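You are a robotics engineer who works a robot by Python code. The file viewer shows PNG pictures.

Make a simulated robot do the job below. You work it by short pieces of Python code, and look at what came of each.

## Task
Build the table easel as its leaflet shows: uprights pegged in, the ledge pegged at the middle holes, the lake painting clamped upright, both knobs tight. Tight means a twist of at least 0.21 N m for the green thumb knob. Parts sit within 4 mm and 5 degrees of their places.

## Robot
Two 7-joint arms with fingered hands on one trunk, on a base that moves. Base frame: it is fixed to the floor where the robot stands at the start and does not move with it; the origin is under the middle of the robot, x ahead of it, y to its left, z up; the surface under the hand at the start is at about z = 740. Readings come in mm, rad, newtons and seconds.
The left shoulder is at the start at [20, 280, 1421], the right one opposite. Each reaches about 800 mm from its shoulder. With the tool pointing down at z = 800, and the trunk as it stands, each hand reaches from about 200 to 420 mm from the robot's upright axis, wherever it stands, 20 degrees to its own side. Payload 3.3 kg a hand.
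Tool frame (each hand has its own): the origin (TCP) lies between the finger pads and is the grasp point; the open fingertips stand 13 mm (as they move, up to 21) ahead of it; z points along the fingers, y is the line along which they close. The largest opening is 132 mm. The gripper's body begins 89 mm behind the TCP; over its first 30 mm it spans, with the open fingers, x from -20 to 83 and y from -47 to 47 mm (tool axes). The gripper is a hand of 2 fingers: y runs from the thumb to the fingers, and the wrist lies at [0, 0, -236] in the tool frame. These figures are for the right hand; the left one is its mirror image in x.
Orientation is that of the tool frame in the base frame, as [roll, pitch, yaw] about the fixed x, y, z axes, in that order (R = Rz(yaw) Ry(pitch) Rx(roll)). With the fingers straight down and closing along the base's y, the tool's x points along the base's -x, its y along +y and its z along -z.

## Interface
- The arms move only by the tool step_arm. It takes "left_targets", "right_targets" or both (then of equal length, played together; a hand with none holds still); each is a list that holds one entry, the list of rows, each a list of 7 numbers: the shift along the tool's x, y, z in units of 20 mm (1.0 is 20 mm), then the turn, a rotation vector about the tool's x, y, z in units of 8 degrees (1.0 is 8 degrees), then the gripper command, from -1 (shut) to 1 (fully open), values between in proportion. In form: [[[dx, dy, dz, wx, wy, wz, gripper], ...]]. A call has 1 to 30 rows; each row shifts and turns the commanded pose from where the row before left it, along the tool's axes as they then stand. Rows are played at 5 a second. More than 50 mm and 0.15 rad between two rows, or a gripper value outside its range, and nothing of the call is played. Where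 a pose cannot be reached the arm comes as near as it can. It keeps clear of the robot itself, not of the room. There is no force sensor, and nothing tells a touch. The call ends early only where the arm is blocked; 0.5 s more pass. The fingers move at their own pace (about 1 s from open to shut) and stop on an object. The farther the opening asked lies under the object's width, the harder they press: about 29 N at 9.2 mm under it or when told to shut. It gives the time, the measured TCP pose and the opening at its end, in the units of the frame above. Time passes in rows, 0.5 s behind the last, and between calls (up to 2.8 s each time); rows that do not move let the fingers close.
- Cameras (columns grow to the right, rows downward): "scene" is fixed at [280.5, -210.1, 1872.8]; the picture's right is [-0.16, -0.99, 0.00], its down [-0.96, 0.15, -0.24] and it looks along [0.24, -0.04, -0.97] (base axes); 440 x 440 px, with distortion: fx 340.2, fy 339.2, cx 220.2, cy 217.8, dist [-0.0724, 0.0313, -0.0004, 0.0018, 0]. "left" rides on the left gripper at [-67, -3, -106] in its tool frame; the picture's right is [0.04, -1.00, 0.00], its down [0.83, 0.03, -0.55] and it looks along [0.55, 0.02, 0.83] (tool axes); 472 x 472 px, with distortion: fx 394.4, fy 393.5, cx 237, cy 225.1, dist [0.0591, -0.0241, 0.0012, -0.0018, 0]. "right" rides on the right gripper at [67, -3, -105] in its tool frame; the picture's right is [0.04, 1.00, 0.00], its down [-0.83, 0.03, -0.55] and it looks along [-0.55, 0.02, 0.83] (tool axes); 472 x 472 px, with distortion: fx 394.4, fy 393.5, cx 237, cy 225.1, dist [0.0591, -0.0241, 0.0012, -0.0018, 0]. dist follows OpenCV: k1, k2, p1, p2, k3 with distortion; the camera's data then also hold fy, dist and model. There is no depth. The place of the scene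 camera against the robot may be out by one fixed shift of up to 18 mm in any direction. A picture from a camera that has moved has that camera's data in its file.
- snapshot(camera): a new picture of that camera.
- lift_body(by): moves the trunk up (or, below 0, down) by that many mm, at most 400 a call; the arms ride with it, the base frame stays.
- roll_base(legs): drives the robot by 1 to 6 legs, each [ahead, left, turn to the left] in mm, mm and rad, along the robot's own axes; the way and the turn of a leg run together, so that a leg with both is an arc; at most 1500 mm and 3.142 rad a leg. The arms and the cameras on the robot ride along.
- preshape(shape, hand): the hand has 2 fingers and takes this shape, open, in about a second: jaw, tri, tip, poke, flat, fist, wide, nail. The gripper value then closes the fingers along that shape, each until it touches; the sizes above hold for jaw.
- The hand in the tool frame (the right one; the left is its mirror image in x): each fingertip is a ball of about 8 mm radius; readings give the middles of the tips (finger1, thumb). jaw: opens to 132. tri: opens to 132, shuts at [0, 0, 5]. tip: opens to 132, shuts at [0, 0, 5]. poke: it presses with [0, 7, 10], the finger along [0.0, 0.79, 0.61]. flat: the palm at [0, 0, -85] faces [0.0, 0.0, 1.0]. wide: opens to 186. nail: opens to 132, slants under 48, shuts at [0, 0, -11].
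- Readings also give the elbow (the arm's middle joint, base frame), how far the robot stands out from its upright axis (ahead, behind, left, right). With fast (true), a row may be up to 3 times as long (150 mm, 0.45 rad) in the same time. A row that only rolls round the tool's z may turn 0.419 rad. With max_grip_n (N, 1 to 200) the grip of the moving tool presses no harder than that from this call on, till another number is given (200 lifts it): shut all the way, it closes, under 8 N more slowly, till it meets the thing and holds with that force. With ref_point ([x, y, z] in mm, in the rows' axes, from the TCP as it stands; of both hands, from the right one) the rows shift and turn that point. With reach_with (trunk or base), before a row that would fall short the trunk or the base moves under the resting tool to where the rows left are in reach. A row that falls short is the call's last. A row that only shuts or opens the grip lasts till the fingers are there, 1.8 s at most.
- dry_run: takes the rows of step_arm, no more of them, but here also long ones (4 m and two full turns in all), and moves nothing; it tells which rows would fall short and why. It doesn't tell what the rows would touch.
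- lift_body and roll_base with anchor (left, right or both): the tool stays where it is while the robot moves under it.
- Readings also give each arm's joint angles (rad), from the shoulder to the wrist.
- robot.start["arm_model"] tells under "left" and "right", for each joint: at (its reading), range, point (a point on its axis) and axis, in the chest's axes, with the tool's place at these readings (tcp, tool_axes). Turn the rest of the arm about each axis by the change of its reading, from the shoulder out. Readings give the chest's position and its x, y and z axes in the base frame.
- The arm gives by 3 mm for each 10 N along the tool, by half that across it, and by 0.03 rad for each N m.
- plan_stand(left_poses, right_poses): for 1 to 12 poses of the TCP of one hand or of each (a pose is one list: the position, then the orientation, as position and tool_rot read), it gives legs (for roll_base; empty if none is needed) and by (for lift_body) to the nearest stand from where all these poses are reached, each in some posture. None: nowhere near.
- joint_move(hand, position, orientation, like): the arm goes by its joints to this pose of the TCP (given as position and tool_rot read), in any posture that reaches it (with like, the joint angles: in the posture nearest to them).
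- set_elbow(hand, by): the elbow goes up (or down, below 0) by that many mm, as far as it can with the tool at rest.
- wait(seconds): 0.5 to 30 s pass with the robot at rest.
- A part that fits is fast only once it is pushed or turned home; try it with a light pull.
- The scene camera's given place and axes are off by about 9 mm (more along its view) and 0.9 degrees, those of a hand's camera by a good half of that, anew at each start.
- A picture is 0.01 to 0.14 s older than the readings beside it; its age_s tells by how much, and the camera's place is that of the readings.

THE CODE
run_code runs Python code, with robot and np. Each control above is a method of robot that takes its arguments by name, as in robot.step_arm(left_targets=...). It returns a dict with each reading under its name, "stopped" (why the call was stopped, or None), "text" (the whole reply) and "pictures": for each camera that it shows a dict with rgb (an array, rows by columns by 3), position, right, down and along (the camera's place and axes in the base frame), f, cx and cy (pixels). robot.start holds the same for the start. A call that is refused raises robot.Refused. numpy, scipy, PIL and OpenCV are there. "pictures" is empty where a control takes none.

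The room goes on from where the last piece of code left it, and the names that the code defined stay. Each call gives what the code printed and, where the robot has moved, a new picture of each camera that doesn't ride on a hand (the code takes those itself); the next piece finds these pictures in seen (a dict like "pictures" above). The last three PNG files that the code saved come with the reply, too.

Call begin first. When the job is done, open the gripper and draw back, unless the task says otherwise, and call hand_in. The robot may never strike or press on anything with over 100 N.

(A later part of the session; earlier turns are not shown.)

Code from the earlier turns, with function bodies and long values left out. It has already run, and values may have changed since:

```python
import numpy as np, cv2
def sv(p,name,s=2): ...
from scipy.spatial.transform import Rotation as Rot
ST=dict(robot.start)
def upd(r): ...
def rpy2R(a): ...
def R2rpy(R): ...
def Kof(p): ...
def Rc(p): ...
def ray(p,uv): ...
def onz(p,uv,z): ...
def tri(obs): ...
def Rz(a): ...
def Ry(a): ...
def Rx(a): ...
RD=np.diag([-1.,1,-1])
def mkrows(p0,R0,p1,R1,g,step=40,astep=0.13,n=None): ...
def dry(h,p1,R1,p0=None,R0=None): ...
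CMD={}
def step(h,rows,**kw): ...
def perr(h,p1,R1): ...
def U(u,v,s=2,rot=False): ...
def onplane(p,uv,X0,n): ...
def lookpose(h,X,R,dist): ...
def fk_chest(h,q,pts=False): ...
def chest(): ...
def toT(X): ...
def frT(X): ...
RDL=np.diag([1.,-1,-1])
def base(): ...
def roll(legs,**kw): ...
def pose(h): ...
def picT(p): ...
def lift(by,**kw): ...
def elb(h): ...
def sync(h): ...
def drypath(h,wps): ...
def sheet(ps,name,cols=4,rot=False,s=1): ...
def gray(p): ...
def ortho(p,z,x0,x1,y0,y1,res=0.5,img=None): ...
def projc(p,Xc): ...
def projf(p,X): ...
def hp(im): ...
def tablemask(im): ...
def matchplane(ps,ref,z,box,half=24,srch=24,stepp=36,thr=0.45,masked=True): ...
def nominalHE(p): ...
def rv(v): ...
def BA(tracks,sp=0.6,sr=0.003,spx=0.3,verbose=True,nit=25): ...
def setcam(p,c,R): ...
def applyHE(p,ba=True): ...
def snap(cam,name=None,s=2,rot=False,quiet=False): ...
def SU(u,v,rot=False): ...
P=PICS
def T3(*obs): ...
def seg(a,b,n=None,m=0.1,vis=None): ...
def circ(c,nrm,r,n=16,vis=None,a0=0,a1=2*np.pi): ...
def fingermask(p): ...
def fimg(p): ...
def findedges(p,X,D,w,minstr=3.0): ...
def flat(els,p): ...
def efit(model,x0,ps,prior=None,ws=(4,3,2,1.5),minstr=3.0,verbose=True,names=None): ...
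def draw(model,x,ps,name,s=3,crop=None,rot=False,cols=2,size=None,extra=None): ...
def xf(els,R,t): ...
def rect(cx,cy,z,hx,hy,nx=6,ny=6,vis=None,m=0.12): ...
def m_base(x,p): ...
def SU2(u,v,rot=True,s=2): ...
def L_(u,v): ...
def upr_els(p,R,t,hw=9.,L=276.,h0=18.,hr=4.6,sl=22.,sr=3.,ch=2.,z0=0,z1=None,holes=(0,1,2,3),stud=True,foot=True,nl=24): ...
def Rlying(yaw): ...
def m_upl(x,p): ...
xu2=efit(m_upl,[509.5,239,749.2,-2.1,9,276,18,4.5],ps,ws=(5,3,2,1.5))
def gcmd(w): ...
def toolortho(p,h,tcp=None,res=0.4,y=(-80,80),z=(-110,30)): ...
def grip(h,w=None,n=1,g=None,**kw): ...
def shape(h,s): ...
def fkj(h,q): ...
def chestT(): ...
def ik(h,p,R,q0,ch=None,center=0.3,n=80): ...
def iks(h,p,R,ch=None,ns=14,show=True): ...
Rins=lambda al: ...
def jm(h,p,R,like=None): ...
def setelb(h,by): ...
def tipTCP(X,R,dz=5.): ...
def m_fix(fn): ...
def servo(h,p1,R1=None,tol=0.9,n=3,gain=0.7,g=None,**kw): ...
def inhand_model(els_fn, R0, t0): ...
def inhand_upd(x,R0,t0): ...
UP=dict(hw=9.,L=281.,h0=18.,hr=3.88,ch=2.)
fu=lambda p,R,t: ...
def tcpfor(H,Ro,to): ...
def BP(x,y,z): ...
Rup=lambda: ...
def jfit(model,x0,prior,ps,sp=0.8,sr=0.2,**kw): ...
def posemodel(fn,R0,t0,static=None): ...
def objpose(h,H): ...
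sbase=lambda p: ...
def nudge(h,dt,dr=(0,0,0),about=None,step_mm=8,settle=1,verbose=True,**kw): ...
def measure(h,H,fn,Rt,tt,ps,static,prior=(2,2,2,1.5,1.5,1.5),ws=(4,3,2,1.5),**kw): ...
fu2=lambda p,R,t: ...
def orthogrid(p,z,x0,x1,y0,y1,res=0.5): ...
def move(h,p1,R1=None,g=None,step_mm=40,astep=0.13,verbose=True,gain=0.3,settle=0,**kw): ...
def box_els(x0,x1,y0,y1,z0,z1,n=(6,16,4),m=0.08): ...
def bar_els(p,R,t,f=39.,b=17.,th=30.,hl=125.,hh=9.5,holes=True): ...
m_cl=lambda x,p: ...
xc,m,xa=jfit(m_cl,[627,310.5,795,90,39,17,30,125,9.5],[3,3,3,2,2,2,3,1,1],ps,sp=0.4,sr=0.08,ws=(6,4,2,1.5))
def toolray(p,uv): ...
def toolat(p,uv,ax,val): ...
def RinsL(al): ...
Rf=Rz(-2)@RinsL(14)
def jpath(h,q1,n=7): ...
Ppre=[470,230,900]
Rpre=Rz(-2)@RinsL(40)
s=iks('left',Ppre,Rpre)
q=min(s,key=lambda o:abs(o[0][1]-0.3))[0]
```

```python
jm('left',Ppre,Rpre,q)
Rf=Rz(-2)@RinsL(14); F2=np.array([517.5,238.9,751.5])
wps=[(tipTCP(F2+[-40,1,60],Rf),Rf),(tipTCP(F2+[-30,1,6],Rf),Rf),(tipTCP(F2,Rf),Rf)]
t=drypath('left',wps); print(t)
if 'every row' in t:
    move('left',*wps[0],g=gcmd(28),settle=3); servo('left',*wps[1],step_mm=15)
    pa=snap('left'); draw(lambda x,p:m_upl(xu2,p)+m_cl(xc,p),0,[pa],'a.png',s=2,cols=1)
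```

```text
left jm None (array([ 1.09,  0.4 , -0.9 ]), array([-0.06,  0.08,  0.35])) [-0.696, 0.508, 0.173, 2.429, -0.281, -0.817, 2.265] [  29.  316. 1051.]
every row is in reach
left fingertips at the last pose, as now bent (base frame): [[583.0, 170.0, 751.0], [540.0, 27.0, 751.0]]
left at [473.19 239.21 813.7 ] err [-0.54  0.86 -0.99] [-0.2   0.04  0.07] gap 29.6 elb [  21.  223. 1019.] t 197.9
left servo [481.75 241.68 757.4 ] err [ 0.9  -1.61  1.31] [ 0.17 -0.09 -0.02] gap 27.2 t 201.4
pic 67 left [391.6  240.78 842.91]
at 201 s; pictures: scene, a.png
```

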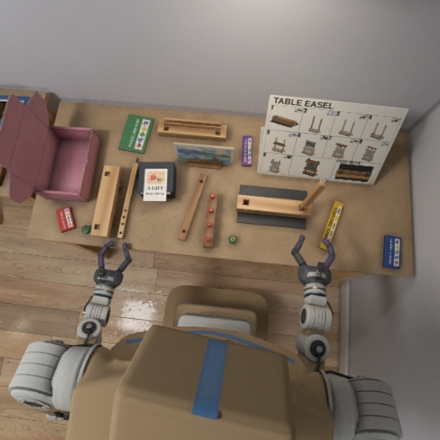

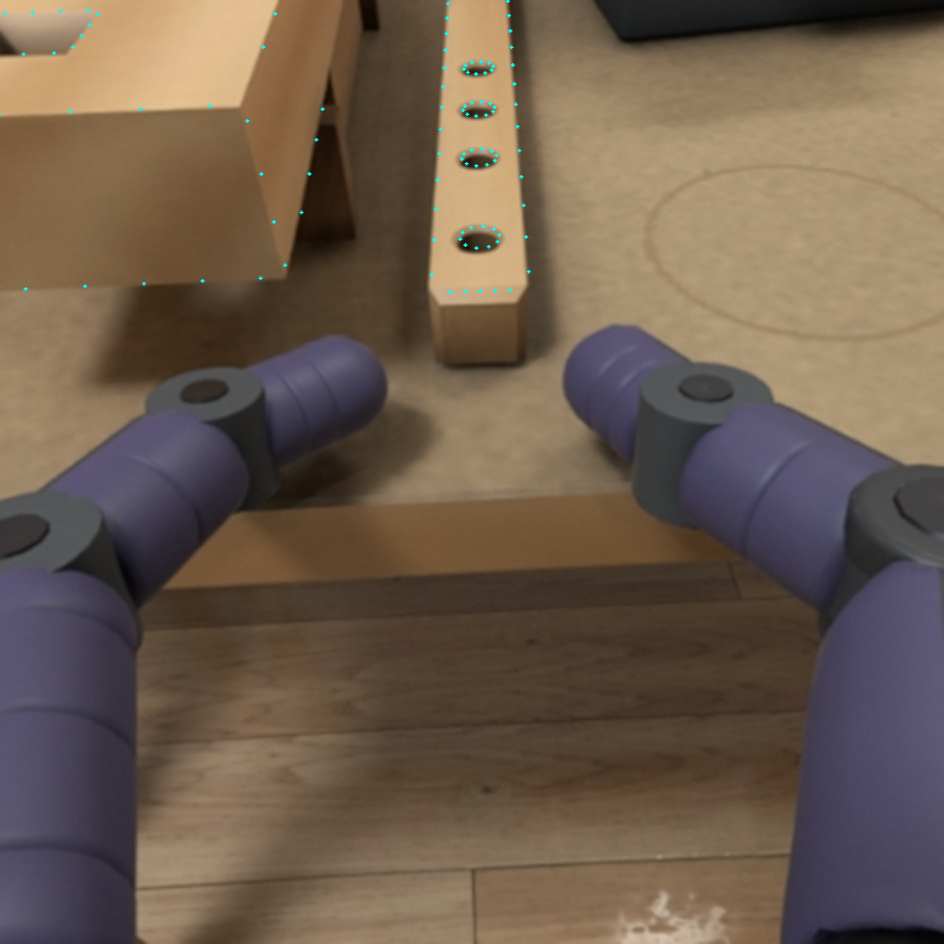

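```python
def locate(p,static,sp=1.5,sr=0.15,ws=(5,3,2,1.5),apply=False):
    x,m,xa=jfit(lambda x,p:static(p),np.zeros(0),np.zeros(0),[p],sp=sp,sr=sr,ws=ws,verbose=False)
    R=rv(np.radians(xa[3:])); c=p['position']; t=c-R@c+xa[:3]   # model' = R X + t ; true cam = inverse
    tc,Rt=p['tcp']; out=(R.T@(tc-t),R.T@Rt)
    if apply: setcam(p,R.T@(c-t),R.T@Rc(p)); p['tcp']=out
    return out
st=lambda p:m_upl(xu2,p)+m_cl(xc,p)
c0=CMD['left'][0].copy(); R00=CMD['left'][1].copy()
for d in [(0,0,0),(0,-1,0),(0,-1,0),(0,-1,0),(0,1,0),(0,1,0),(0,1,0),(0,0,1),(0,0,1),(0,0,1),(0,0,4),(0,0,-4),(0,0,-1),(0,0,-1),(-1,0,0),(-1,0,0),(-5,0,0),(5,0,0)]:
    nudge('left',d,verbose=False); p=snap('left',quiet=True); t,R=locate(p,st)
    print(d,'cmd',CMD['left'][0]-c0,'vis-cmd',t-CMD['left'][0],'read-cmd',pose('left')[0]-CMD['left'][0],'rot',np.degrees(Rot.from_matrix(R@R00.T).as_rotvec()))
```

```text
(0, 0, 0) cmd [0. 0. 0.] vis-cmd [ 0.35  0.15 -0.39] read-cmd [-0.4   0.71 -0.58] rot [-0.3  -0.25  0.14]
(0, -1, 0) cmd [ 0. -1.  0.] vis-cmd [ 0.3  -0.09  0.12] read-cmd [-0.26  0.81  0.62] rot [-0.33 -0.22  0.15]
(0, -1, 0) cmd [ 0. -2.  0.] vis-cmd [ 0.58  0.25 -0.08] read-cmd [ 0.08 -0.27  0.12] rot [-0.31 -0.21  0.15]
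(0, -1, 0) cmd [ 0. -3.  0.] vis-cmd [ 0.5   0.05 -0.54] read-cmd [ 0.49  0.74 -0.98] rot [-0.32 -0.25  0.09]
(0, 1, 0) cmd [ 0. -2.  0.] vis-cmd [ 0.64  0.23 -0.8 ] read-cmd [ 0.91 -0.67  0.12] rot [-0.26 -0.24  0.15]
(0, 1, 0) cmd [ 0. -1.  0.] vis-cmd [ 1.15 -0.24  0.05] read-cmd [ 1.3  -0.02  1.02] rot [-0.36 -0.22  0.15]
(0, 1, 0) cmd [0. 0. 0.] vis-cmd [ 0.22  0.15 -0.33] read-cmd [ 1.1  -0.65 -0.08] rot [-0.26 -0.29  0.13]
(0, 0, 1) cmd [0. 0. 1.] vis-cmd [ 0.31  0.15 -1.29] read-cmd [ 1.22 -0.73 -1.08] rot [-0.28 -0.28  0.13]
(0, 0, 1) cmd [0. 0. 2.] vis-cmd [ 0.74  0.51 -0.51] read-cmd [ 0.46  0.21 -1.18] rot [-0.31 -0.27  0.14]
(0, 0, 1) cmd [0. 0. 3.] vis-cmd [ 0.68  0.54 -1.54] read-cmd [ 0.43  0.31 -2.18] rot [-0.29 -0.29  0.15]
(0, 0, 4) cmd [0. 0. 7.] vis-cmd [ 0.29 -0.1  -0.3 ] read-cmd [-0.56 -1.4  -0.08] rot [-0.25 -0.28  0.11]
(0, 0, -4) cmd [0. 0. 3.] vis-cmd [ 0.46 -0.28 -0.85] read-cmd [ 0.76 -0.95 -0.38] rot [-0.32 -0.28  0.15]
(0, 0, -1) cmd [0. 0. 2.] vis-cmd [ 0.55 -0.16  0.28] read-cmd [ 0.93 -0.8   0.82] rot [-0.24 -0.28  0.13]
(0, 0, -1) cmd [0. 0. 1.] vis-cmd [ 0.92  0.08 -0.76] read-cmd [ 1.46 -0.46 -0.88] rot [-0.29 -0.33  0.15]
(-1, 0, 0) cmd [-1.  0.  1.] vis-cmd [ 1.03 -0.57 -0.75] read-cmd [ 1.11 -0.81 -0.88] rot [-0.26 -0.28  0.15]
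(-1, 0, 0) cmd [-2.  0.  1.] vis-cmd [ 0.78 -0.2  -0.1 ] read-cmd [ 0.63 -1.1   0.12] rot [-0.3  -0.25  0.15]
(-5, 0, 0) cmd [-7.  0.  1.] vis-cmd [ 0.73 -0.05  0.7 ] read-cmd [ 0.49  0.75 -0.18] rot [-0.33 -0.25  0.13]
(5, 0, 0) cmd [-2.  0.  1.] vis-cmd [ 0.48  0.15 -0.22] read-cmd [ 2.48  0.11 -0.18] rot [-0.29 -0.27  0.15]
at 211 s; pictures: scene
```

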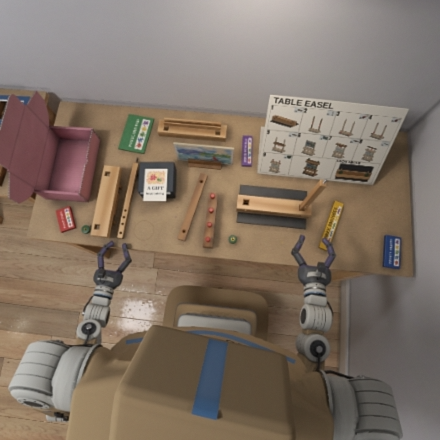

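```python
def servo(h,p1,R1=None,g=None,**kw):
    if R1 is None: R1=CMD[h][1]
    move(h,p1,R1,g=g,gain=0.45,settle=1,verbose=False,**kw)
    r=move(h,p1,R1,gain=0.2,settle=0,verbose=True); return r
move('left',tipTCP(F2+[-12,0.4,0.7],Rf),Rf,step_mm=10,settle=1,gain=0.2)
move('left',tipTCP(F2+[0,0,0.3],Rf),Rf,step_mm=6,settle=1,gain=0.2)
pa=snap('left','a.png'); print(locate(pa,st)[0]+Rf@[0,0,5])
```

```text
left at [503.26 240.12 753.5 ] err [-2.61 -0.65 -0.09] [ 0.15 -0.03 -0.13] gap 27.2 elb [ 73. 216. 995.] t 212.4
left at [512.85 239.45 751.9 ] err [-0.2  -0.38  1.11] [ 0.14 -0.09 -0.13] gap 27.2 elb [ 82. 215. 990.] t 213.2
pic 86 left [422.7  238.34 837.41]
[519.12 239.16 751.13]
at 213 s; pictures: scene, a.png
```

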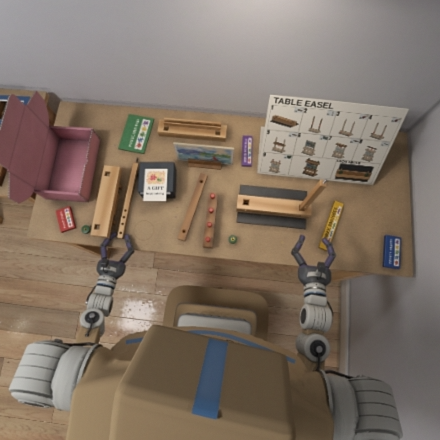

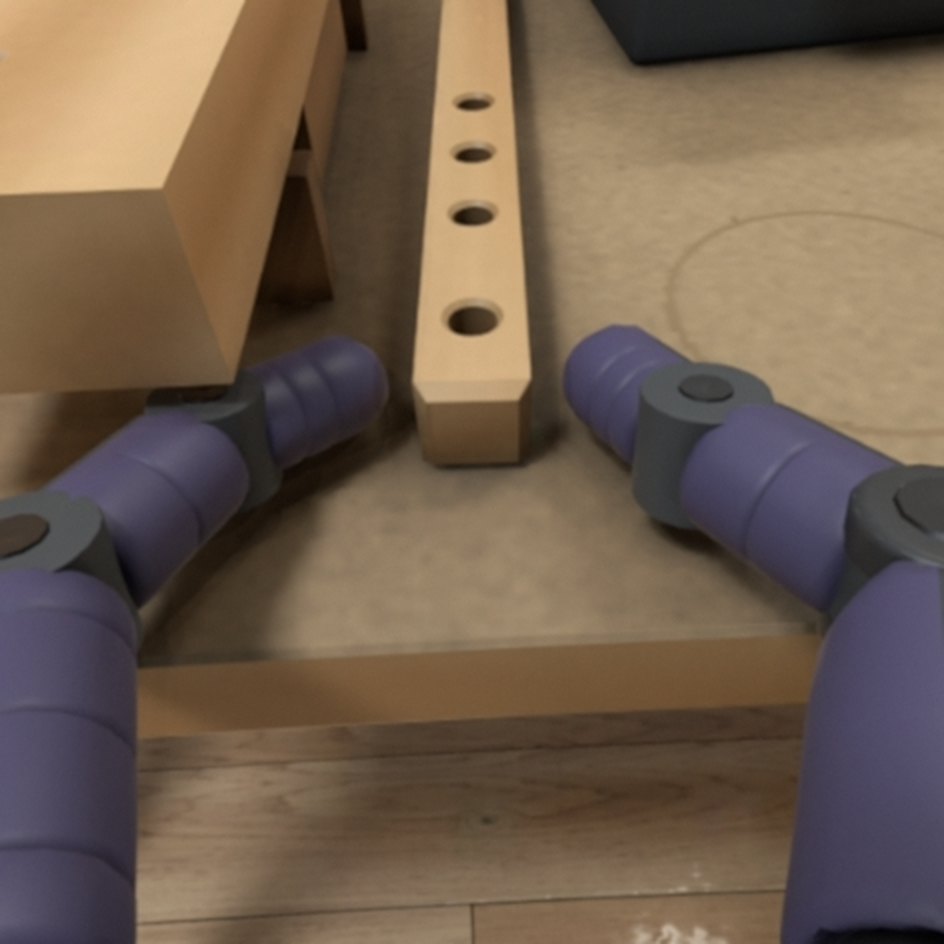

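```python
nudge('left',[1.5,0,0],verbose=False)
grip('left',g=-1,n=2,max_grip_n=14)
c=CMD['left'][0]+CMD['left'][1]@[0,0,5]; print(c); z=c[2]+0.6
move('left',tipTCP([492,238.5,z],Rf),Rf,step_mm=8,gain=0,settle=1)
pa=snap('left')
R2=Rz(5)@RinsL(14); move('left',tipTCP([460,200,z],R2),R2,step_mm=8,gain=0,settle=1)
pb=snap('left'); sheet([pa,pb],'a.png',cols=2,s=2)
```

```text
left gap 14.8 [[-0.6, 14.5, 3.8], [-0.3, -13.9, 4.7]] pos [515.33 238.66 752.4 ]
[519.04 238.98 751.58]
left at [486.17 237.06 754.3 ] err [ 0.98  1.61 -0.91] [-0.29 -0.01 -0.15] gap 14.8 elb [ 64. 217. 997.] t 216.9
pic 87 left [395.92 235.28 839.68]
left at [454.35 198.96 753.8 ] err [ 0.82  0.61 -0.41] [-0.21  0.07 -0.15] gap 14.8 elb [  37.  159. 1001.] t 218.9
pic 88 left [364.8  186.31 839.01]
at 219 s; pictures: scene, a.png
```

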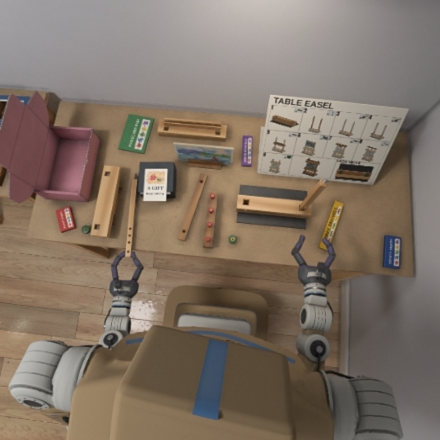

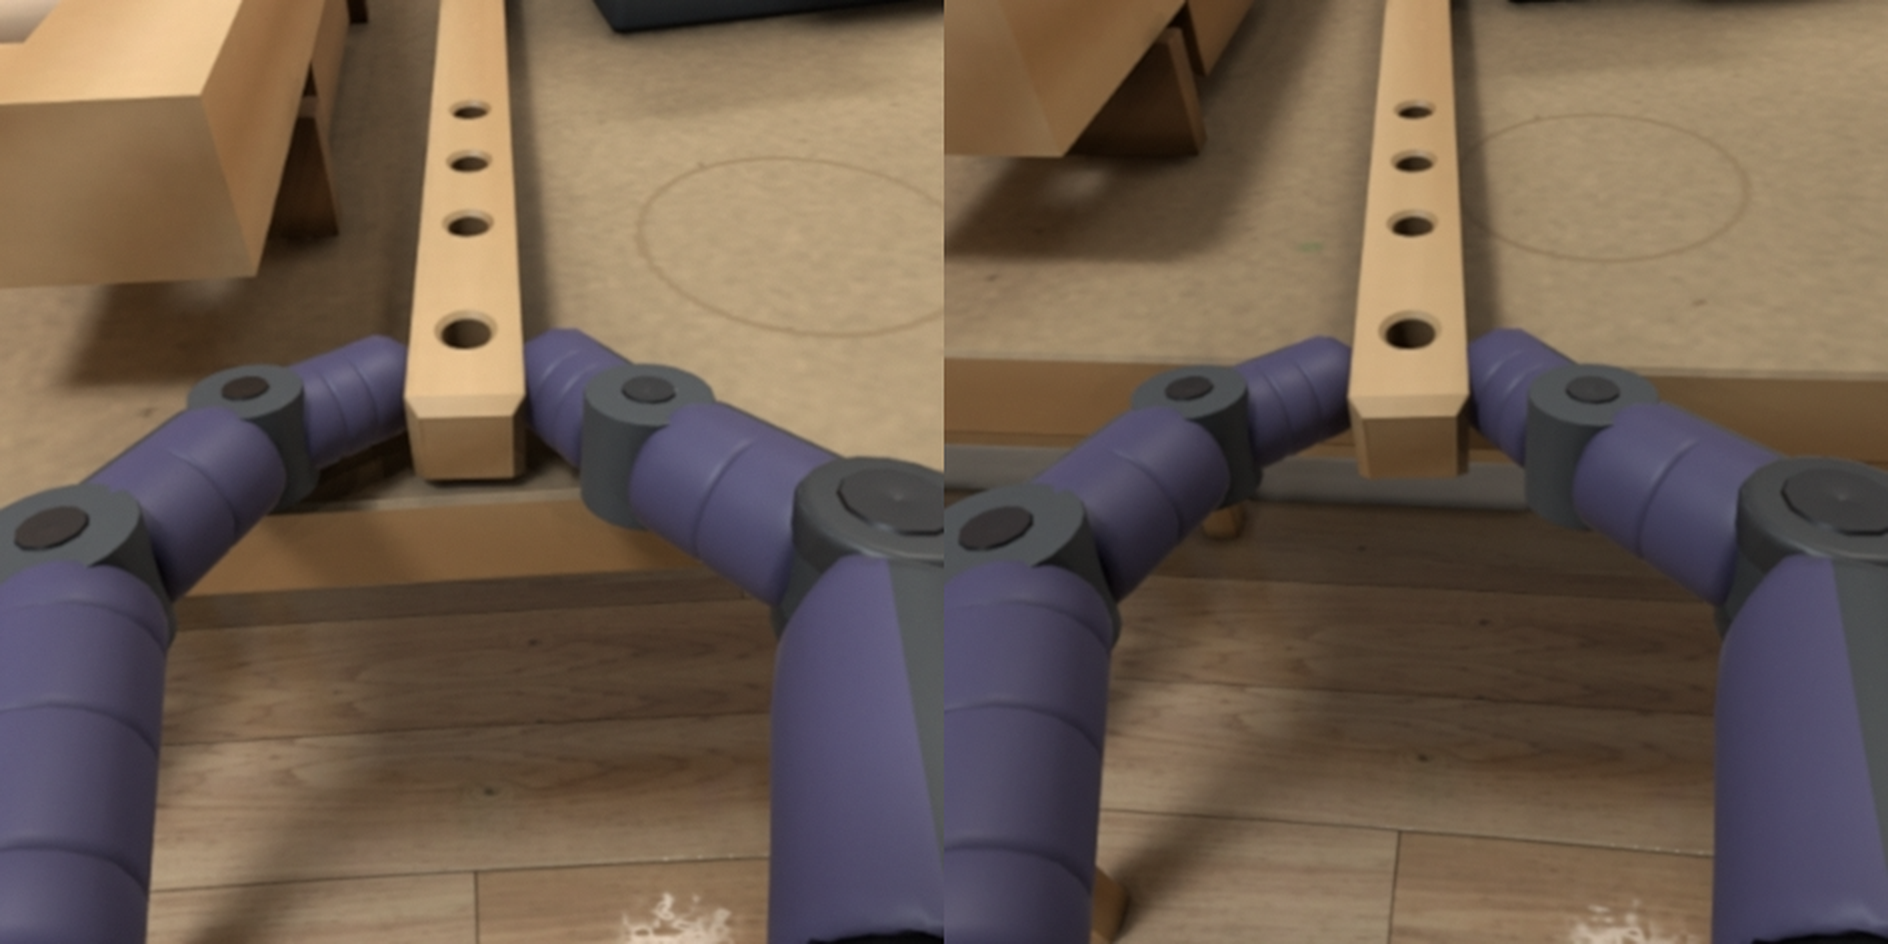

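```python
R3=Rz(11)@RinsL(14); w=(tipTCP([436,168,z],R3),R3)
Rg2=Rz(11)@Ry(15)@RD
t=drypath('left',[w,(w[0]+[0,0,80],R3),([500,190,870],Rz(11)@RinsL(60)),(tipTCP([572,196,850],Rg2),Rg2),(tipTCP([572,196,752],Rg2),Rg2)]); print(t)
move('left',*w,step_mm=8,gain=0,settle=1)
nudge('left',[0,0,-0.6],verbose=False)
grip('left',40,4,max_grip_n=200)
move('left',w[0]+[0,0,80],step_mm=20)
pa=snap('left','a.png')
```

```text
left hand would fall short: row 3, 4, 5 (row 3: the arm can't take that pose from this posture; short by 13.0 mm and 0.14 rad; another posture of the arm reaches the last pose; with reach_with the robot looks for a place from which the rows are in reach)
left fingertips at the last pose, as now bent (base frame): [[604.0, 58.0, 752.0], [603.0, 29.0, 753.0]]
left at [430.37 165.22 752.4 ] err [0.86 1.86 0.99] [-0.18  0.11 -0.17] gap 14.8 elb [  25.  122. 1014.] t 220.4
left gap 40.1 [[0.0, 28.6, 4.7], [-0.3, -28.6, 4.5]] pos [430.45 165.34 752.4 ]
left at [432.53 165.68 831.5 ] err [-1.29  1.39  1.89] [-0.15  0.   -0.12] gap 40.2 elb [ -13.  127. 1043.] t 224.2
pic 89 left [344.85 143.89 916.8 ]
at 224 s; pictures: scene, a.png
```

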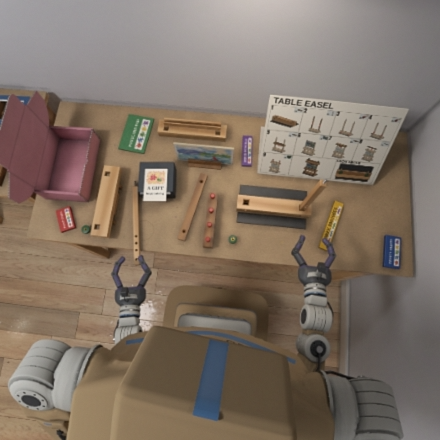

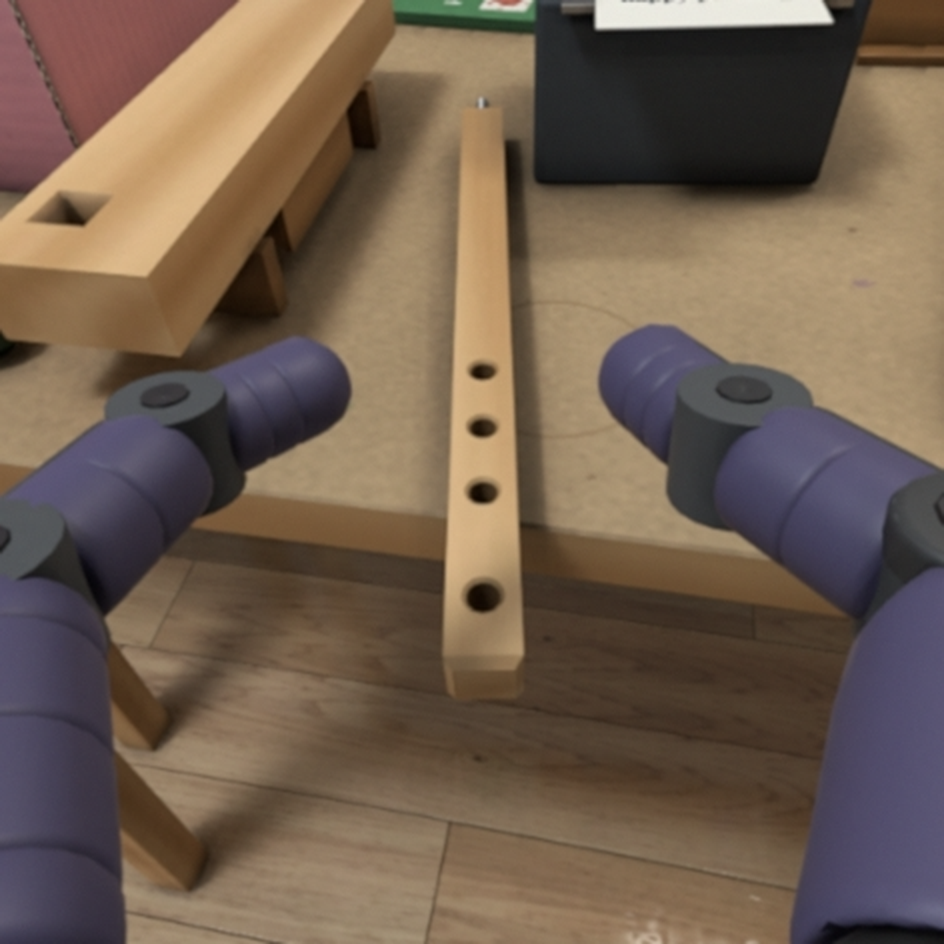

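```python
a=onz(pa,U(483,597),758); b=onz(pa,U(482,371),758); d=(b-a)/np.linalg.norm(b-a); print(a,b,np.degrees(np.arctan2(d[1],d[0])))
m_u=lambda x,p: upr_els(p,Rlying(x[2]),np.array([x[0],x[1],749.1]),foot=False,**UP)
xu=efit(m_u,[*(a-18*d)[:2],np.degrees(np.arctan2(d[1],d[0]))],[pa])
lift(60); roll([[45,0,0]]); sync('left');sync('right')
d=Rz(xu[2])@[1,0,0]; G2=np.r_[xu[:2],752]+148*d; print(G2)
Rg2=Rz(xu[2])@Ry(15)@RD
wps=[([520,190,860],Rz(11)@RinsL(50)),(tipTCP(G2+[-10,0,95],Rg2),Rg2),(tipTCP(G2,Rg2),Rg2)]
t=drypath('left',wps); print(t)
```

```text
[442.48 168.42 758.  ] [520.75 183.6  758.  ] 10.972260338122965
fit n 96 med px 0.16 
 x [424.5  165.06  10.82] 
 sd [0.07 0.05 0.03]
chest [ 151.21 -113.13 1320.4 ] L [431.12 165.52 892.7 ] R [ 539.05 -381.15  959.2 ]
base T (array([ 197.01, -113.02]), np.float64(-0.15419845291448553)) stands out [409.0, 289.0, 338.0, 339.0]
[569.86 192.85 752.  ]
every row is in reach
left fingertips at the last pose, as now bent (base frame): [[602.0, 70.0, 751.0], [598.0, 13.0, 751.0]]
at 227 s; pictures: scene
```

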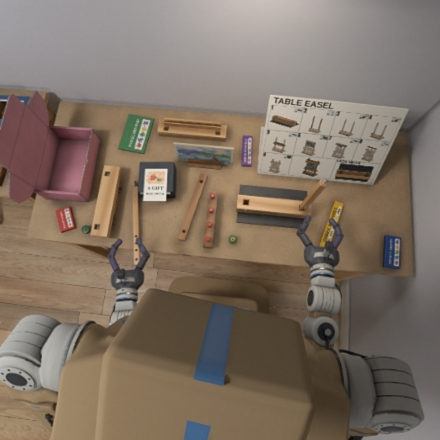

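```python
move('left',*wps[0],g=gcmd(34)); move('left',*wps[1],gain=0.4)
move('left',tipTCP(G2+[0,0,25],Rg2),Rg2,step_mm=20,settle=1,gain=0.4)
pa=snap('left'); x=efit(m_u,xu,[pa]); draw(m_u,xu,[pa],'a.png',s=2,cols=1)
```

```text
left at [520.74 191.58 859.6 ] err [-0.74 -1.58  0.4 ] [-0.08  0.04  0.19] gap 33.3 elb [ 105.  134. 1056.] t 228.3
left at [560.67 192.72 849.  ] err [0.46 0.37 2.83] [ 0.05 -0.06 -0.17] gap 33.3 elb [ 351.  184. 1060.] t 230.4
left at [569.57 193.1  781.6 ] err [ 1.56 -0.01  0.23] [-0.03 -0.02 -0.1 ] gap 33.3 elb [ 366.  175. 1072.] t 231.7
pic 90 left [655.76 205.33 870.26]
fit n 74 med px 0.27 
 x [426.   165.83  10.69] 
 sd [0.1  0.07 0.03]
at 232 s; pictures: scene, a.png
```

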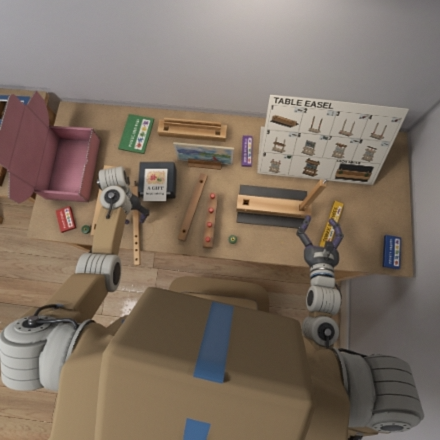

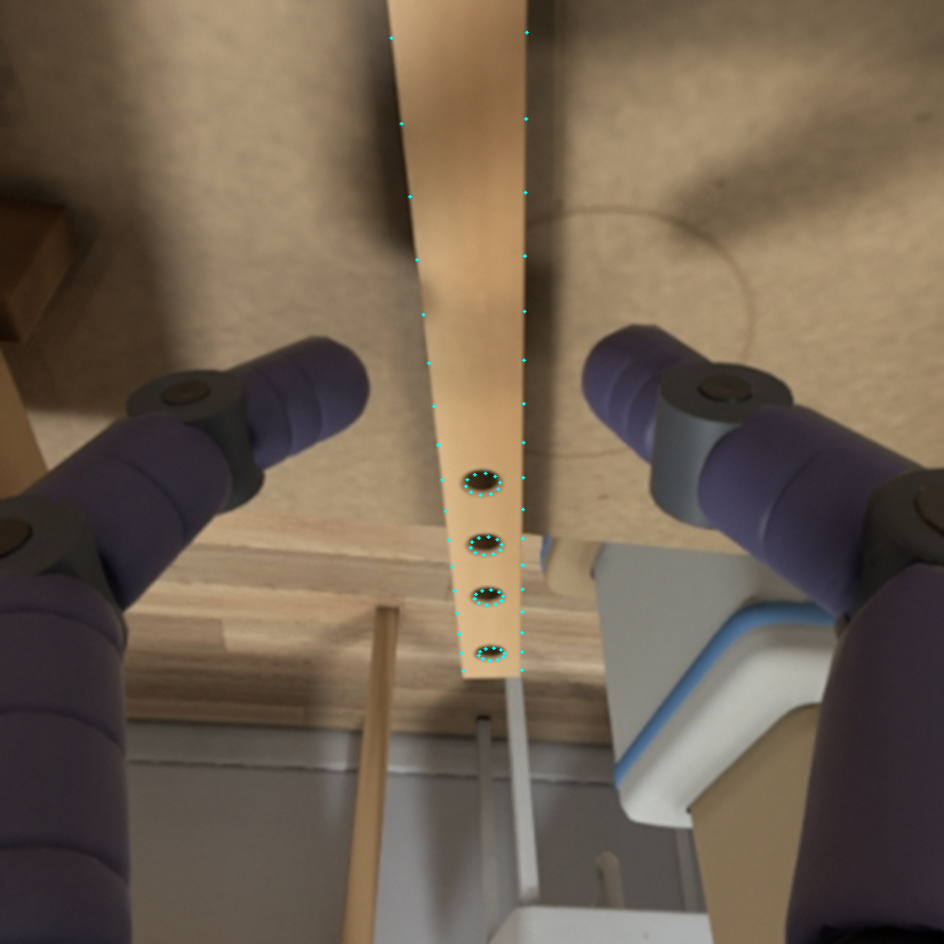

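```python
xu[:2]=(xu[:2]+x[:2])/2
move('left',tipTCP(G2+[0.5,0.2,10],Rg2),Rg2,step_mm=10,gain=0.3)
move('left',tipTCP(G2+[0.5,0.2,0],Rg2),Rg2,step_mm=5,settle=1,gain=0.2)
t,R=pose('left'); Ru=Rlying(xu[2]); tu=np.r_[xu[:2],749.1]; H2=(R.T@Ru,R.T@(tu-t))
grip('left',g=-1,n=2)
move('left',CMD['left'][0]+[0,0,20],step_mm=7,gain=0.2,settle=1)
pa=snap('left'); m=inhand_model(fu,*H2); x=efit(m,np.zeros(6),[pa],prior=[2,2,2,2,2,2],ws=(8,4,2,1.5)); draw(m,x,[pa],'a.png',s=2,cols=1); H2=inhand_upd(x,*H2)
```

```text
left at [572.4  193.74 766.6 ] err [-0.76 -0.46  0.23] [-0.03 -0.02 -0.1 ] gap 33.3 elb [ 374.  176. 1077.] t 232.5
left at [570.32 193.4  758.  ] err [ 1.32 -0.11 -1.17] [-0.03 -0.02 -0.1 ] gap 33.3 elb [ 378.  171. 1074.] t 233.3
left gap 12.1 [[-0.3, 16.0, 4.9], [-0.2, -12.2, 4.5]] pos [570.22 193.38 757.8 ]
left at [569.71 193.35 776.8 ] err [ 1.66 -0.03  0.26] [-0.03  0.04 -0.08] gap 12.4 elb [ 368.  175. 1073.] t 235.7
pic 91 left [655.81 205.56 865.55]
fit n 96 med px 0.36 
 x [ 1.1   2.14 -1.49  1.25 -0.41 -0.34] 
 sd [0.33 0.07 0.34 1.03 0.09 0.29]
at 236 s; pictures: scene, a.png
```

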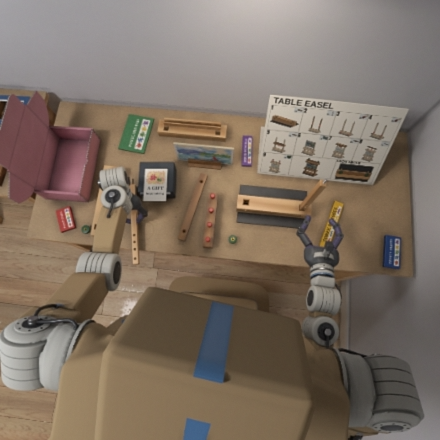

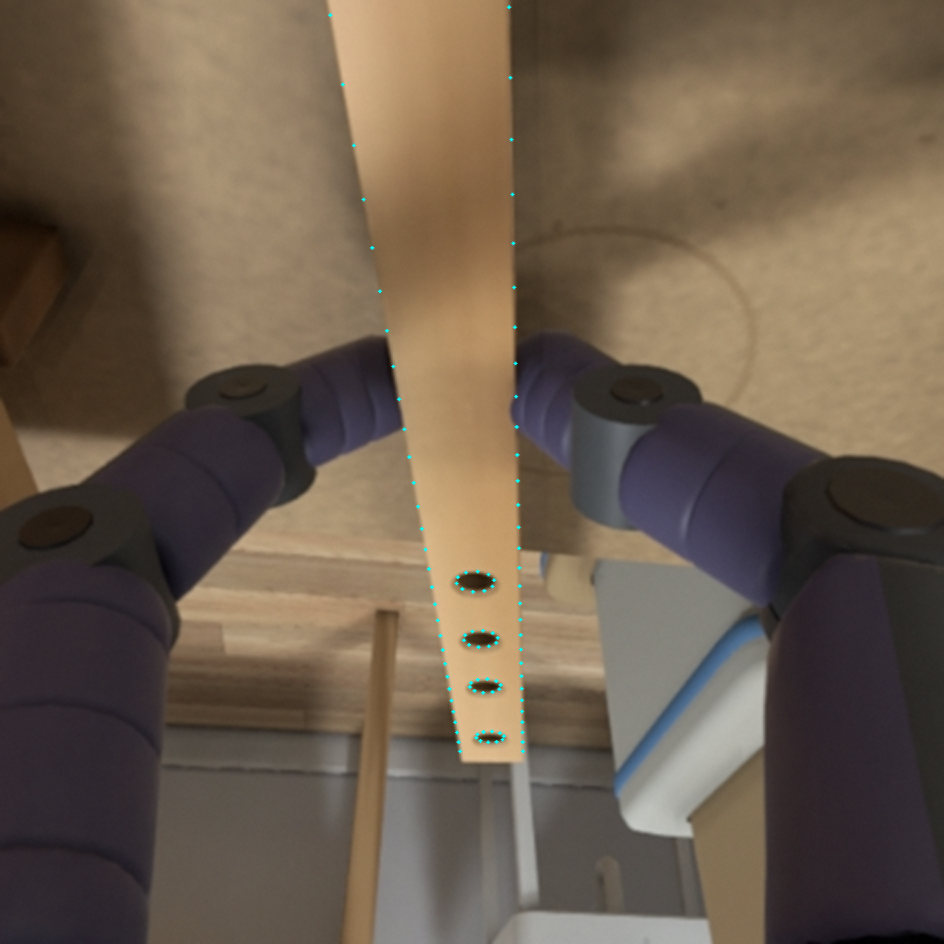

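```python
p0,R0=CMD['left']; pA,RA=tcpfor(H2,Rup(),[575,150,845]); Rmid=R0@rv(Rot.from_matrix(R0.T@RA).as_rotvec()*0.4)
wps=[(p0+[-10,0,85],R0),([560,180,915],Rmid),(pA,RA)]
t=drypath('left',wps); print(t)
pB,RB=tcpfor(H2,Rup(),BP(0,95,808)); pC,RC=tcpfor(H2,Rup(),BP(0,95,757))
Rv=Rz(52)@Rins(5); Pv=lookpose('right',[671,-177,830],Rv,300); print(Pv,Pv-236*Rv[:,2])
for ch in [(170,-300,1320),(150,-330,1320)]:
    print(ch); iks('left',pB,RB,ch); iks('left',pC,RC,ch); print(' right'); iks('right',Pv,Rv,ch)
if 'every row' in t:
    for w in wps: move('left',*w,step_mm=25,astep=0.09)
    print(ST['left_joint angles'])
```

```text
left hand would fall short: row 1, 2, 3 (row 1: joint 6 at its end (1 is at the shoulder); short by 10.0 mm and 0.0 rad; another posture of the arm reaches the last pose; with reach_with the robot looks for a place from which the rows are in reach)
left fingertips at the last pose, as now bent (base frame): [[596.0, 14.0, 993.0], [588.0, -13.0, 993.0]]
[ 584.96 -282.21  940.95] [ 440.22 -467.47  961.51]
(170, -300, 1320)
  q [ 0.15  0.05 -0.94  1.54  0.94 -0.4   1.64] margin 0.45 elbow [ 245.  -27. 1034.]
  q [ 1.33  0.05 -2.42  1.62 -0.22 -1.58 -2.08] margin 0.14 elbow [ 464.  -21. 1231.]
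  q [ 0.17  0.03 -0.98  1.3   0.91 -0.28  1.83] margin 0.43 elbow [ 250.  -33. 1036.]
  q [ 1.21 -0.03 -2.57  1.41 -0.01 -1.51 -2.13] margin 0.00 elbow [ 450.  -43. 1198.]
 right
  q [ 0.28  0.37 -1.09  1.46  0.12  0.15  2.03] margin 0.77 elbow [ 277. -661. 1056.]
  q [ 0.04  0.14 -0.49  1.44 -0.43  0.11  1.64] margin 0.54 elbow [ 224. -605. 1033.]
(150, -330, 1320)
  q [ 0.21  0.15 -0.95  1.54  0.89 -0.46  1.75] margin 0.55 elbow [ 242.  -27. 1039.]
  q [ 1.39  0.08 -2.54  1.62 -0.11 -1.51 -2.07] margin 0.03 elbow [ 449.  -41. 1247.]
  q [ 0.21  0.11 -0.97  1.3   0.85 -0.31  1.91] margin 0.52 elbow [ 243.  -38. 1039.]
 right
  q [ 0.34  0.26 -1.09  1.34  0.1   0.15  2.02] margin 0.66 elbow [ 275. -660. 1055.]
  q [ 0.14  0.07 -0.56  1.32 -0.37  0.12  1.64] margin 0.47 elbow [ 230. -615. 1036.]
at 236 s; pictures: scene
```

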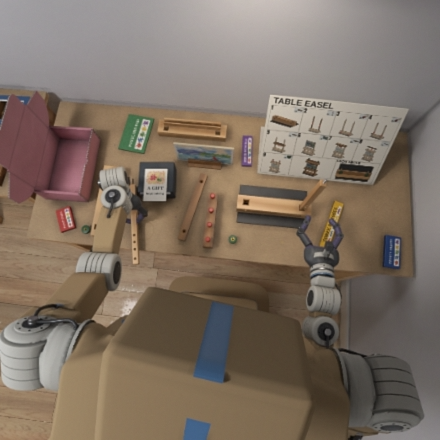

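```python
lift(45); sync('left'); sync('right')
p0,R0=CMD['left']; rr=Rot.from_matrix(R0.T@RA).as_rotvec()
wps=[(p0+[0,0,45],R0@rv(rr*0.2)),([570,180,925],R0@rv(rr*0.5)),(pA,RA)]
t=drypath('left',wps); print(t)
if 'every row' in t:
    for w in wps: move('left',*w,step_mm=25,astep=0.09)
    print(ST['left_joint angles'])
    pa=snap('left'); m=inhand_model(fu,*H2); x=efit(m,np.zeros(6),[pa],prior=[2,2,2,2,2,2],ws=(8,4,2,1.5)); draw(m,x,[pa],'a.png',s=2,cols=1)
```

```text
chest [ 198.5  -112.42 1366.7 ] L [571.78 194.51 821.5 ] R [ 584.53 -381.44 1003.5 ]
every row is in reach
left fingertips at the last pose, as now bent (base frame): [[595.0, 13.0, 993.0], [587.0, -14.0, 993.0]]
left at [570.81 194.67 865.  ] err [ 0.97 -0.16  1.5 ] [ 0.08 -0.13  0.2 ] gap 11.6 elb [ 303.  183. 1087.] t 238.2
left at [571.25 179.69 925.4 ] err [-1.25  0.31 -0.4 ] [0.23 0.04 0.06] gap 11.6 elb [ 205.  140. 1075.] t 240.0
left at [567.55 148.3  993.5 ] err [ 0.34 -0.29 -0.09] [0.07 0.2  0.3 ] gap 12.0 elb [  74.  170. 1107.] t 243.5
[-0.595, 0.021, -0.138, 2.082, 0.162, -0.175, 1.513]
pic 92 left [ 479.3   141.77 1080.73]
fit n 93 med px 0.38 
 x [ 0.49 -0.22  0.96  0.65  0.38  0.17] 
 sd [0.33 0.1  0.37 1.   0.09 0.27]
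at 244 s; pictures: scene, a.png
```

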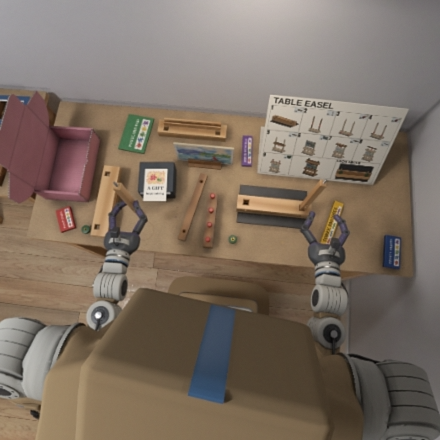

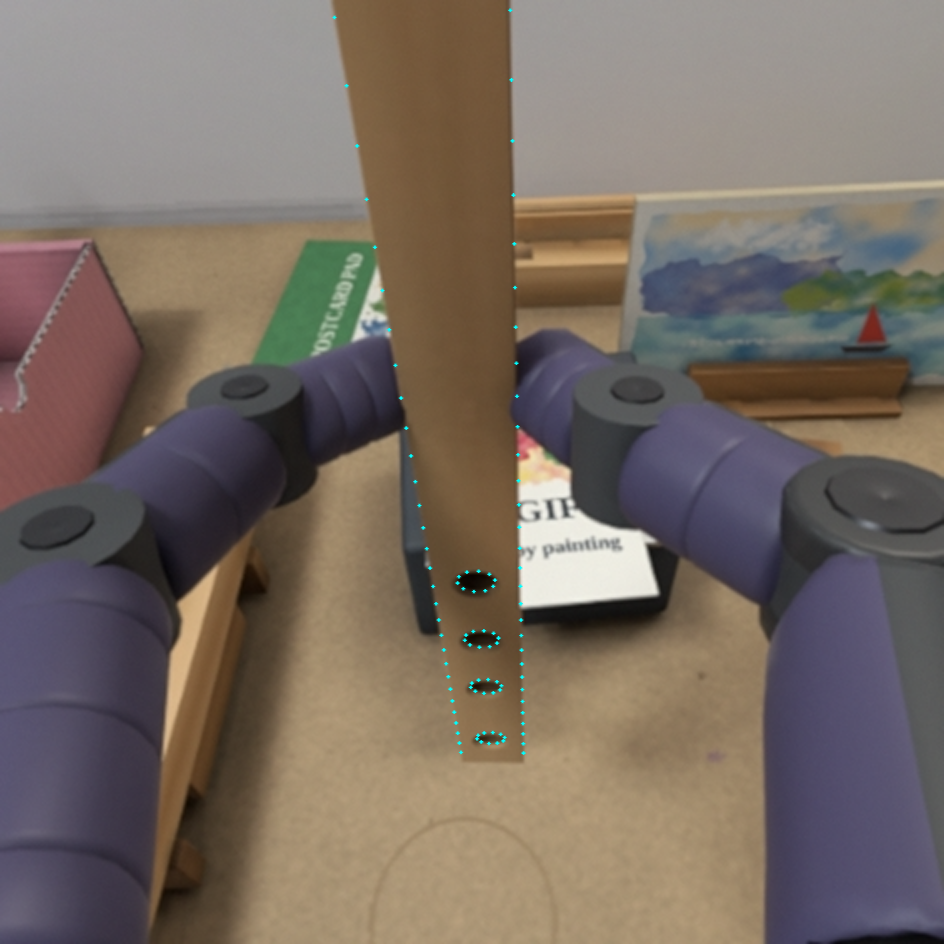

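```python
H2=inhand_upd(x*0.6,*H2)
roll([[-45,0,0],[0,-215,0]]); lift(-30); sync('left');sync('right')
pB,RB=tcpfor(H2,Rup(),BP(0,95.29,808)); pC,RC=tcpfor(H2,Rup(),BP(0,95.29,757))
wps=[(pB+[-60,0,25],RB),(pB,RB),(pC,RC)]; t=drypath('left',wps); print(t)
Rv=Rz(52)@Rins(3); Pv=lookpose('right',[671,-177,815],Rv,310); print(Pv)
t2=drypath('right',[([530,-450,960],Rz(25)@Rins(10)),(Pv,Rv)]); print(t2)
```

```text
base T (array([ 149.61, -332.93]), np.float64(-0.09690267340140402)) stands out [408.0, 311.0, 334.0, 340.0]
chest [ 150.08 -330.01 1337.  ] L [521.9  -68.04 965.4 ] R [ 538.42 -596.45  972.3 ]
every row is in reach
left fingertips at the last pose, as now bent (base frame): [[602.0, -330.0, 904.0], [594.0, -356.0, 904.0]]
[ 577.53 -291.4   927.09]
every row is in reach
right fingertips at the last pose, as now bent (base frame): [[508.0, -453.0, 929.0], [467.0, -400.0, 929.0]]
at 247 s; pictures: scene
```

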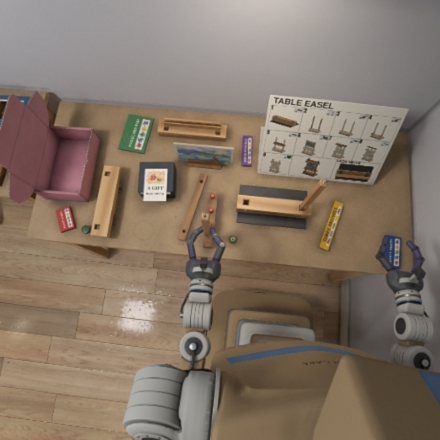

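```python
move('left',CMD['left'][0]+[0,0,25],step_mm=15)
move('left',*wps[0],step_mm=25); servo('left',pB,RB,step_mm=20)
Rv=Rz(48)@Rins(0); Pv=lookpose('right',[671,-177,800],Rv,345); print(Pv)
move('right',[520,-450,960],Rz(25)@Rins(10),g=gcmd(80)); move('right',Pv,Rv,settle=2,step_mm=25)
pa=snap('left'); pb=snap('right')
x,m,xa=measure('left',H2,fu,Rup(),BP(0,95.29,808),[pa,pb],sbase)
draw(m,xa,[pa,pb],'a.png',s=2,cols=2)
```

```text
left at [520.52 -68.71 987.9 ] err [1.37 0.67 2.5 ] [-0.02  0.    0.06] gap 12.0 elb [  23.  -69. 1082.] t 248.6
left at [ 600.37 -181.46  980.6 ] err [2.73 2.41 1.23] [-0.09 -0.03  0.26] gap 12.1 elb [ 123. -105. 1051.] t 251.4
left at [ 662.65 -177.21  957.  ] err [ 0.45 -1.84 -0.17] [-0.09 -0.15 -0.14] gap 12.1 elb [ 188.  -99. 1048.] t 253.4
[ 545.94 -310.02  923.53]
right at [ 519.89 -449.2   963.1 ] err [ 0.11 -0.8  -3.1 ] [ 0.23 -0.03  0.19] gap 78.2 elb [  52. -606. 1067.] t 255.3
right at [ 548.14 -310.27  924.1 ] err [-2.2   0.25 -0.57] [-0.32  0.07  0.05] gap 78.2 elb [ 183. -603. 1043.] t 257.4
pic 93 left [ 575.   -185.3  1044.48]
pic 94 right [ 474.3  -391.7   986.25]
from grip [-0.52  2.07  0.26  0.09  0.15  0.14]
x [-0.72  1.84  0.48  0.09  0.53  0.15] 
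cams [[-0.18 -0.32 -0.43  0.22  0.06 -0.16]
 [-0.9  -0.43 -0.25 -0.05  0.06 -0.11]]
at 257 s; pictures: scene, a.png
```

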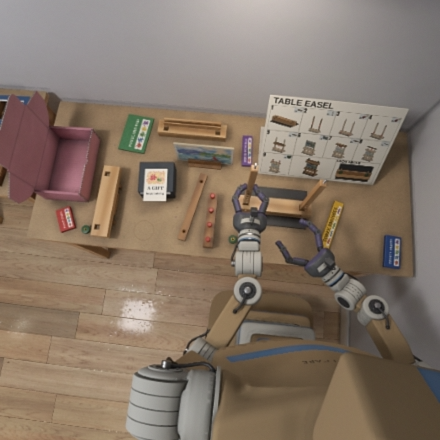

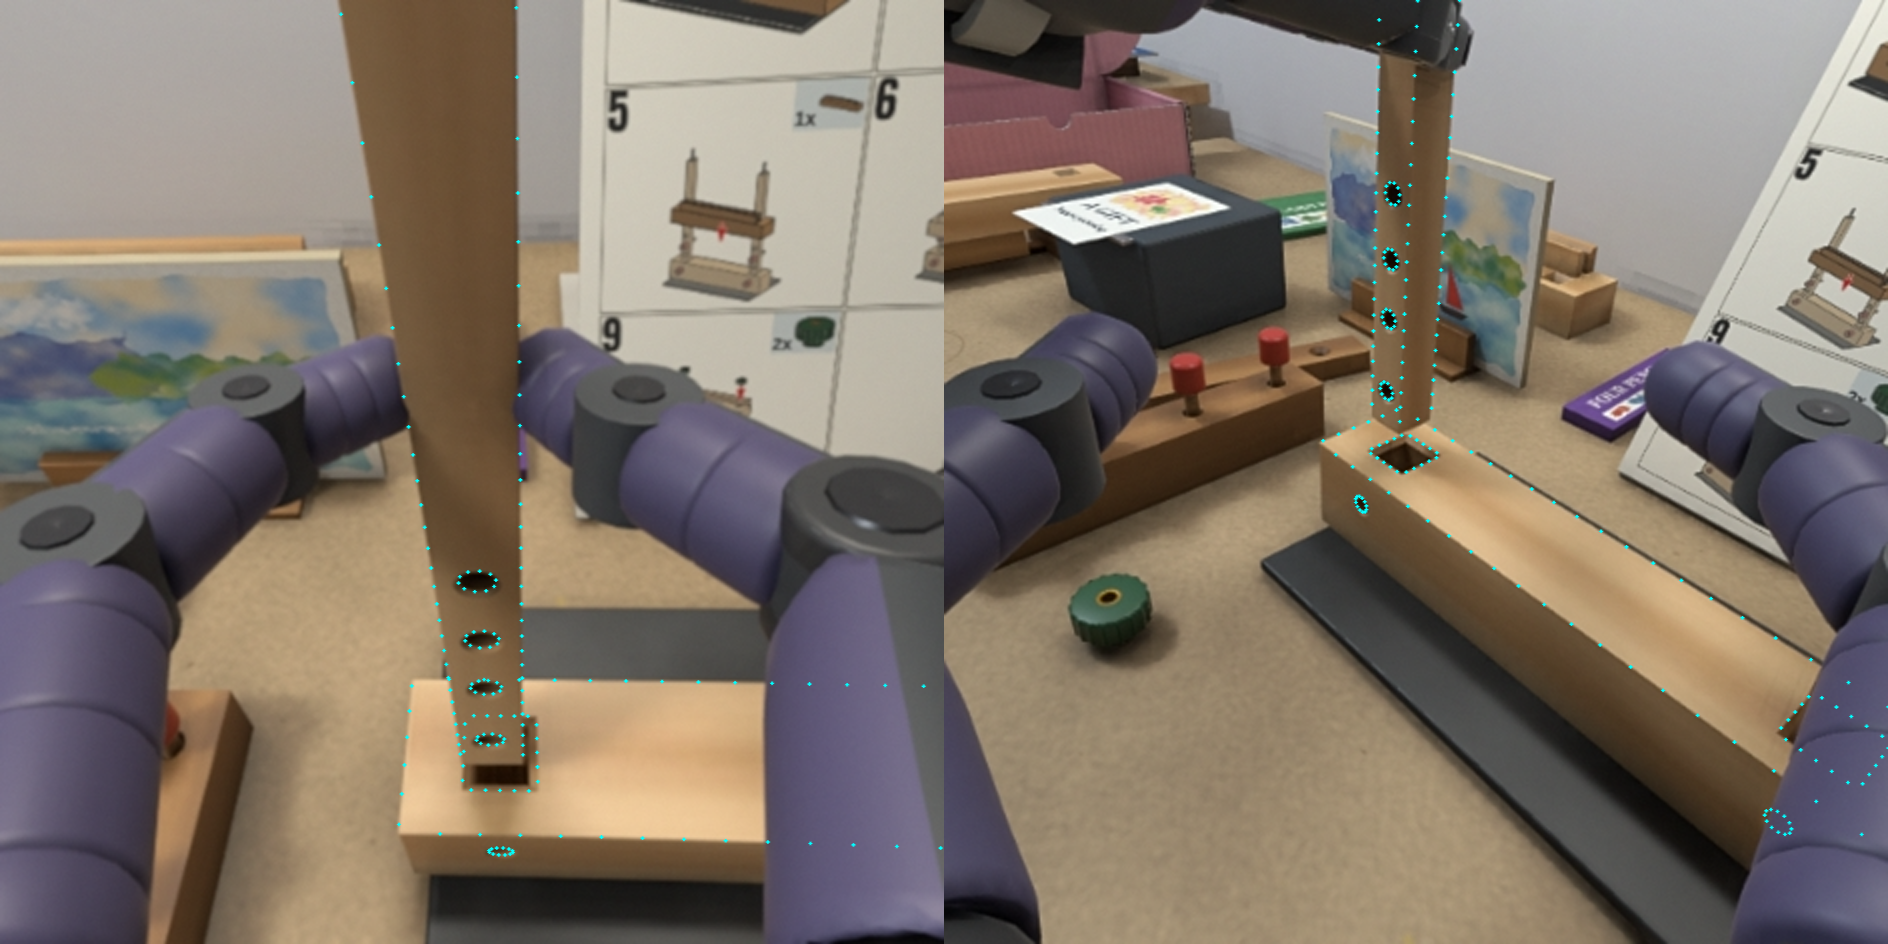

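```python
def correct(h,x,about,dz=0,k=0.8):
    nudge(h,[-k*x[0],-k*x[1],dz],-k*np.array(x[3:6]),about)
correct('left',x,BP(0,95.29,808),-11)
pa=snap('left'); pb=snap('right')
x,m,xa=measure('left',H2,fu,Rup(),BP(0,95.29,797),[pa,pb],sbase)
draw(m,xa,[pa,pb],'a.png',s=4,cols=2,crop=BP(0,95,810),size=160)
```

```text
left at [ 661.56 -178.94  945.8 ] err [ 0.92 -1.01  0.  ] [-0.19  0.14 -0.45] gap 12.0 elb [ 188. -101. 1046.] t 258.1
pic 95 left [ 572.58 -187.44 1032.11]
pic 96 right [ 474.36 -391.55  986.38]
from grip [-0.15  0.52  0.05  0.14 -0.54  0.36]
x [-0.43  0.28  0.88  0.26 -0.1   0.09] 
cams [[-0.4  -0.13 -0.77  0.12 -0.01 -0.  ]
 [-0.79 -0.5  -0.28 -0.06  0.08 -0.13]]
at 258 s; pictures: scene, a.png
```

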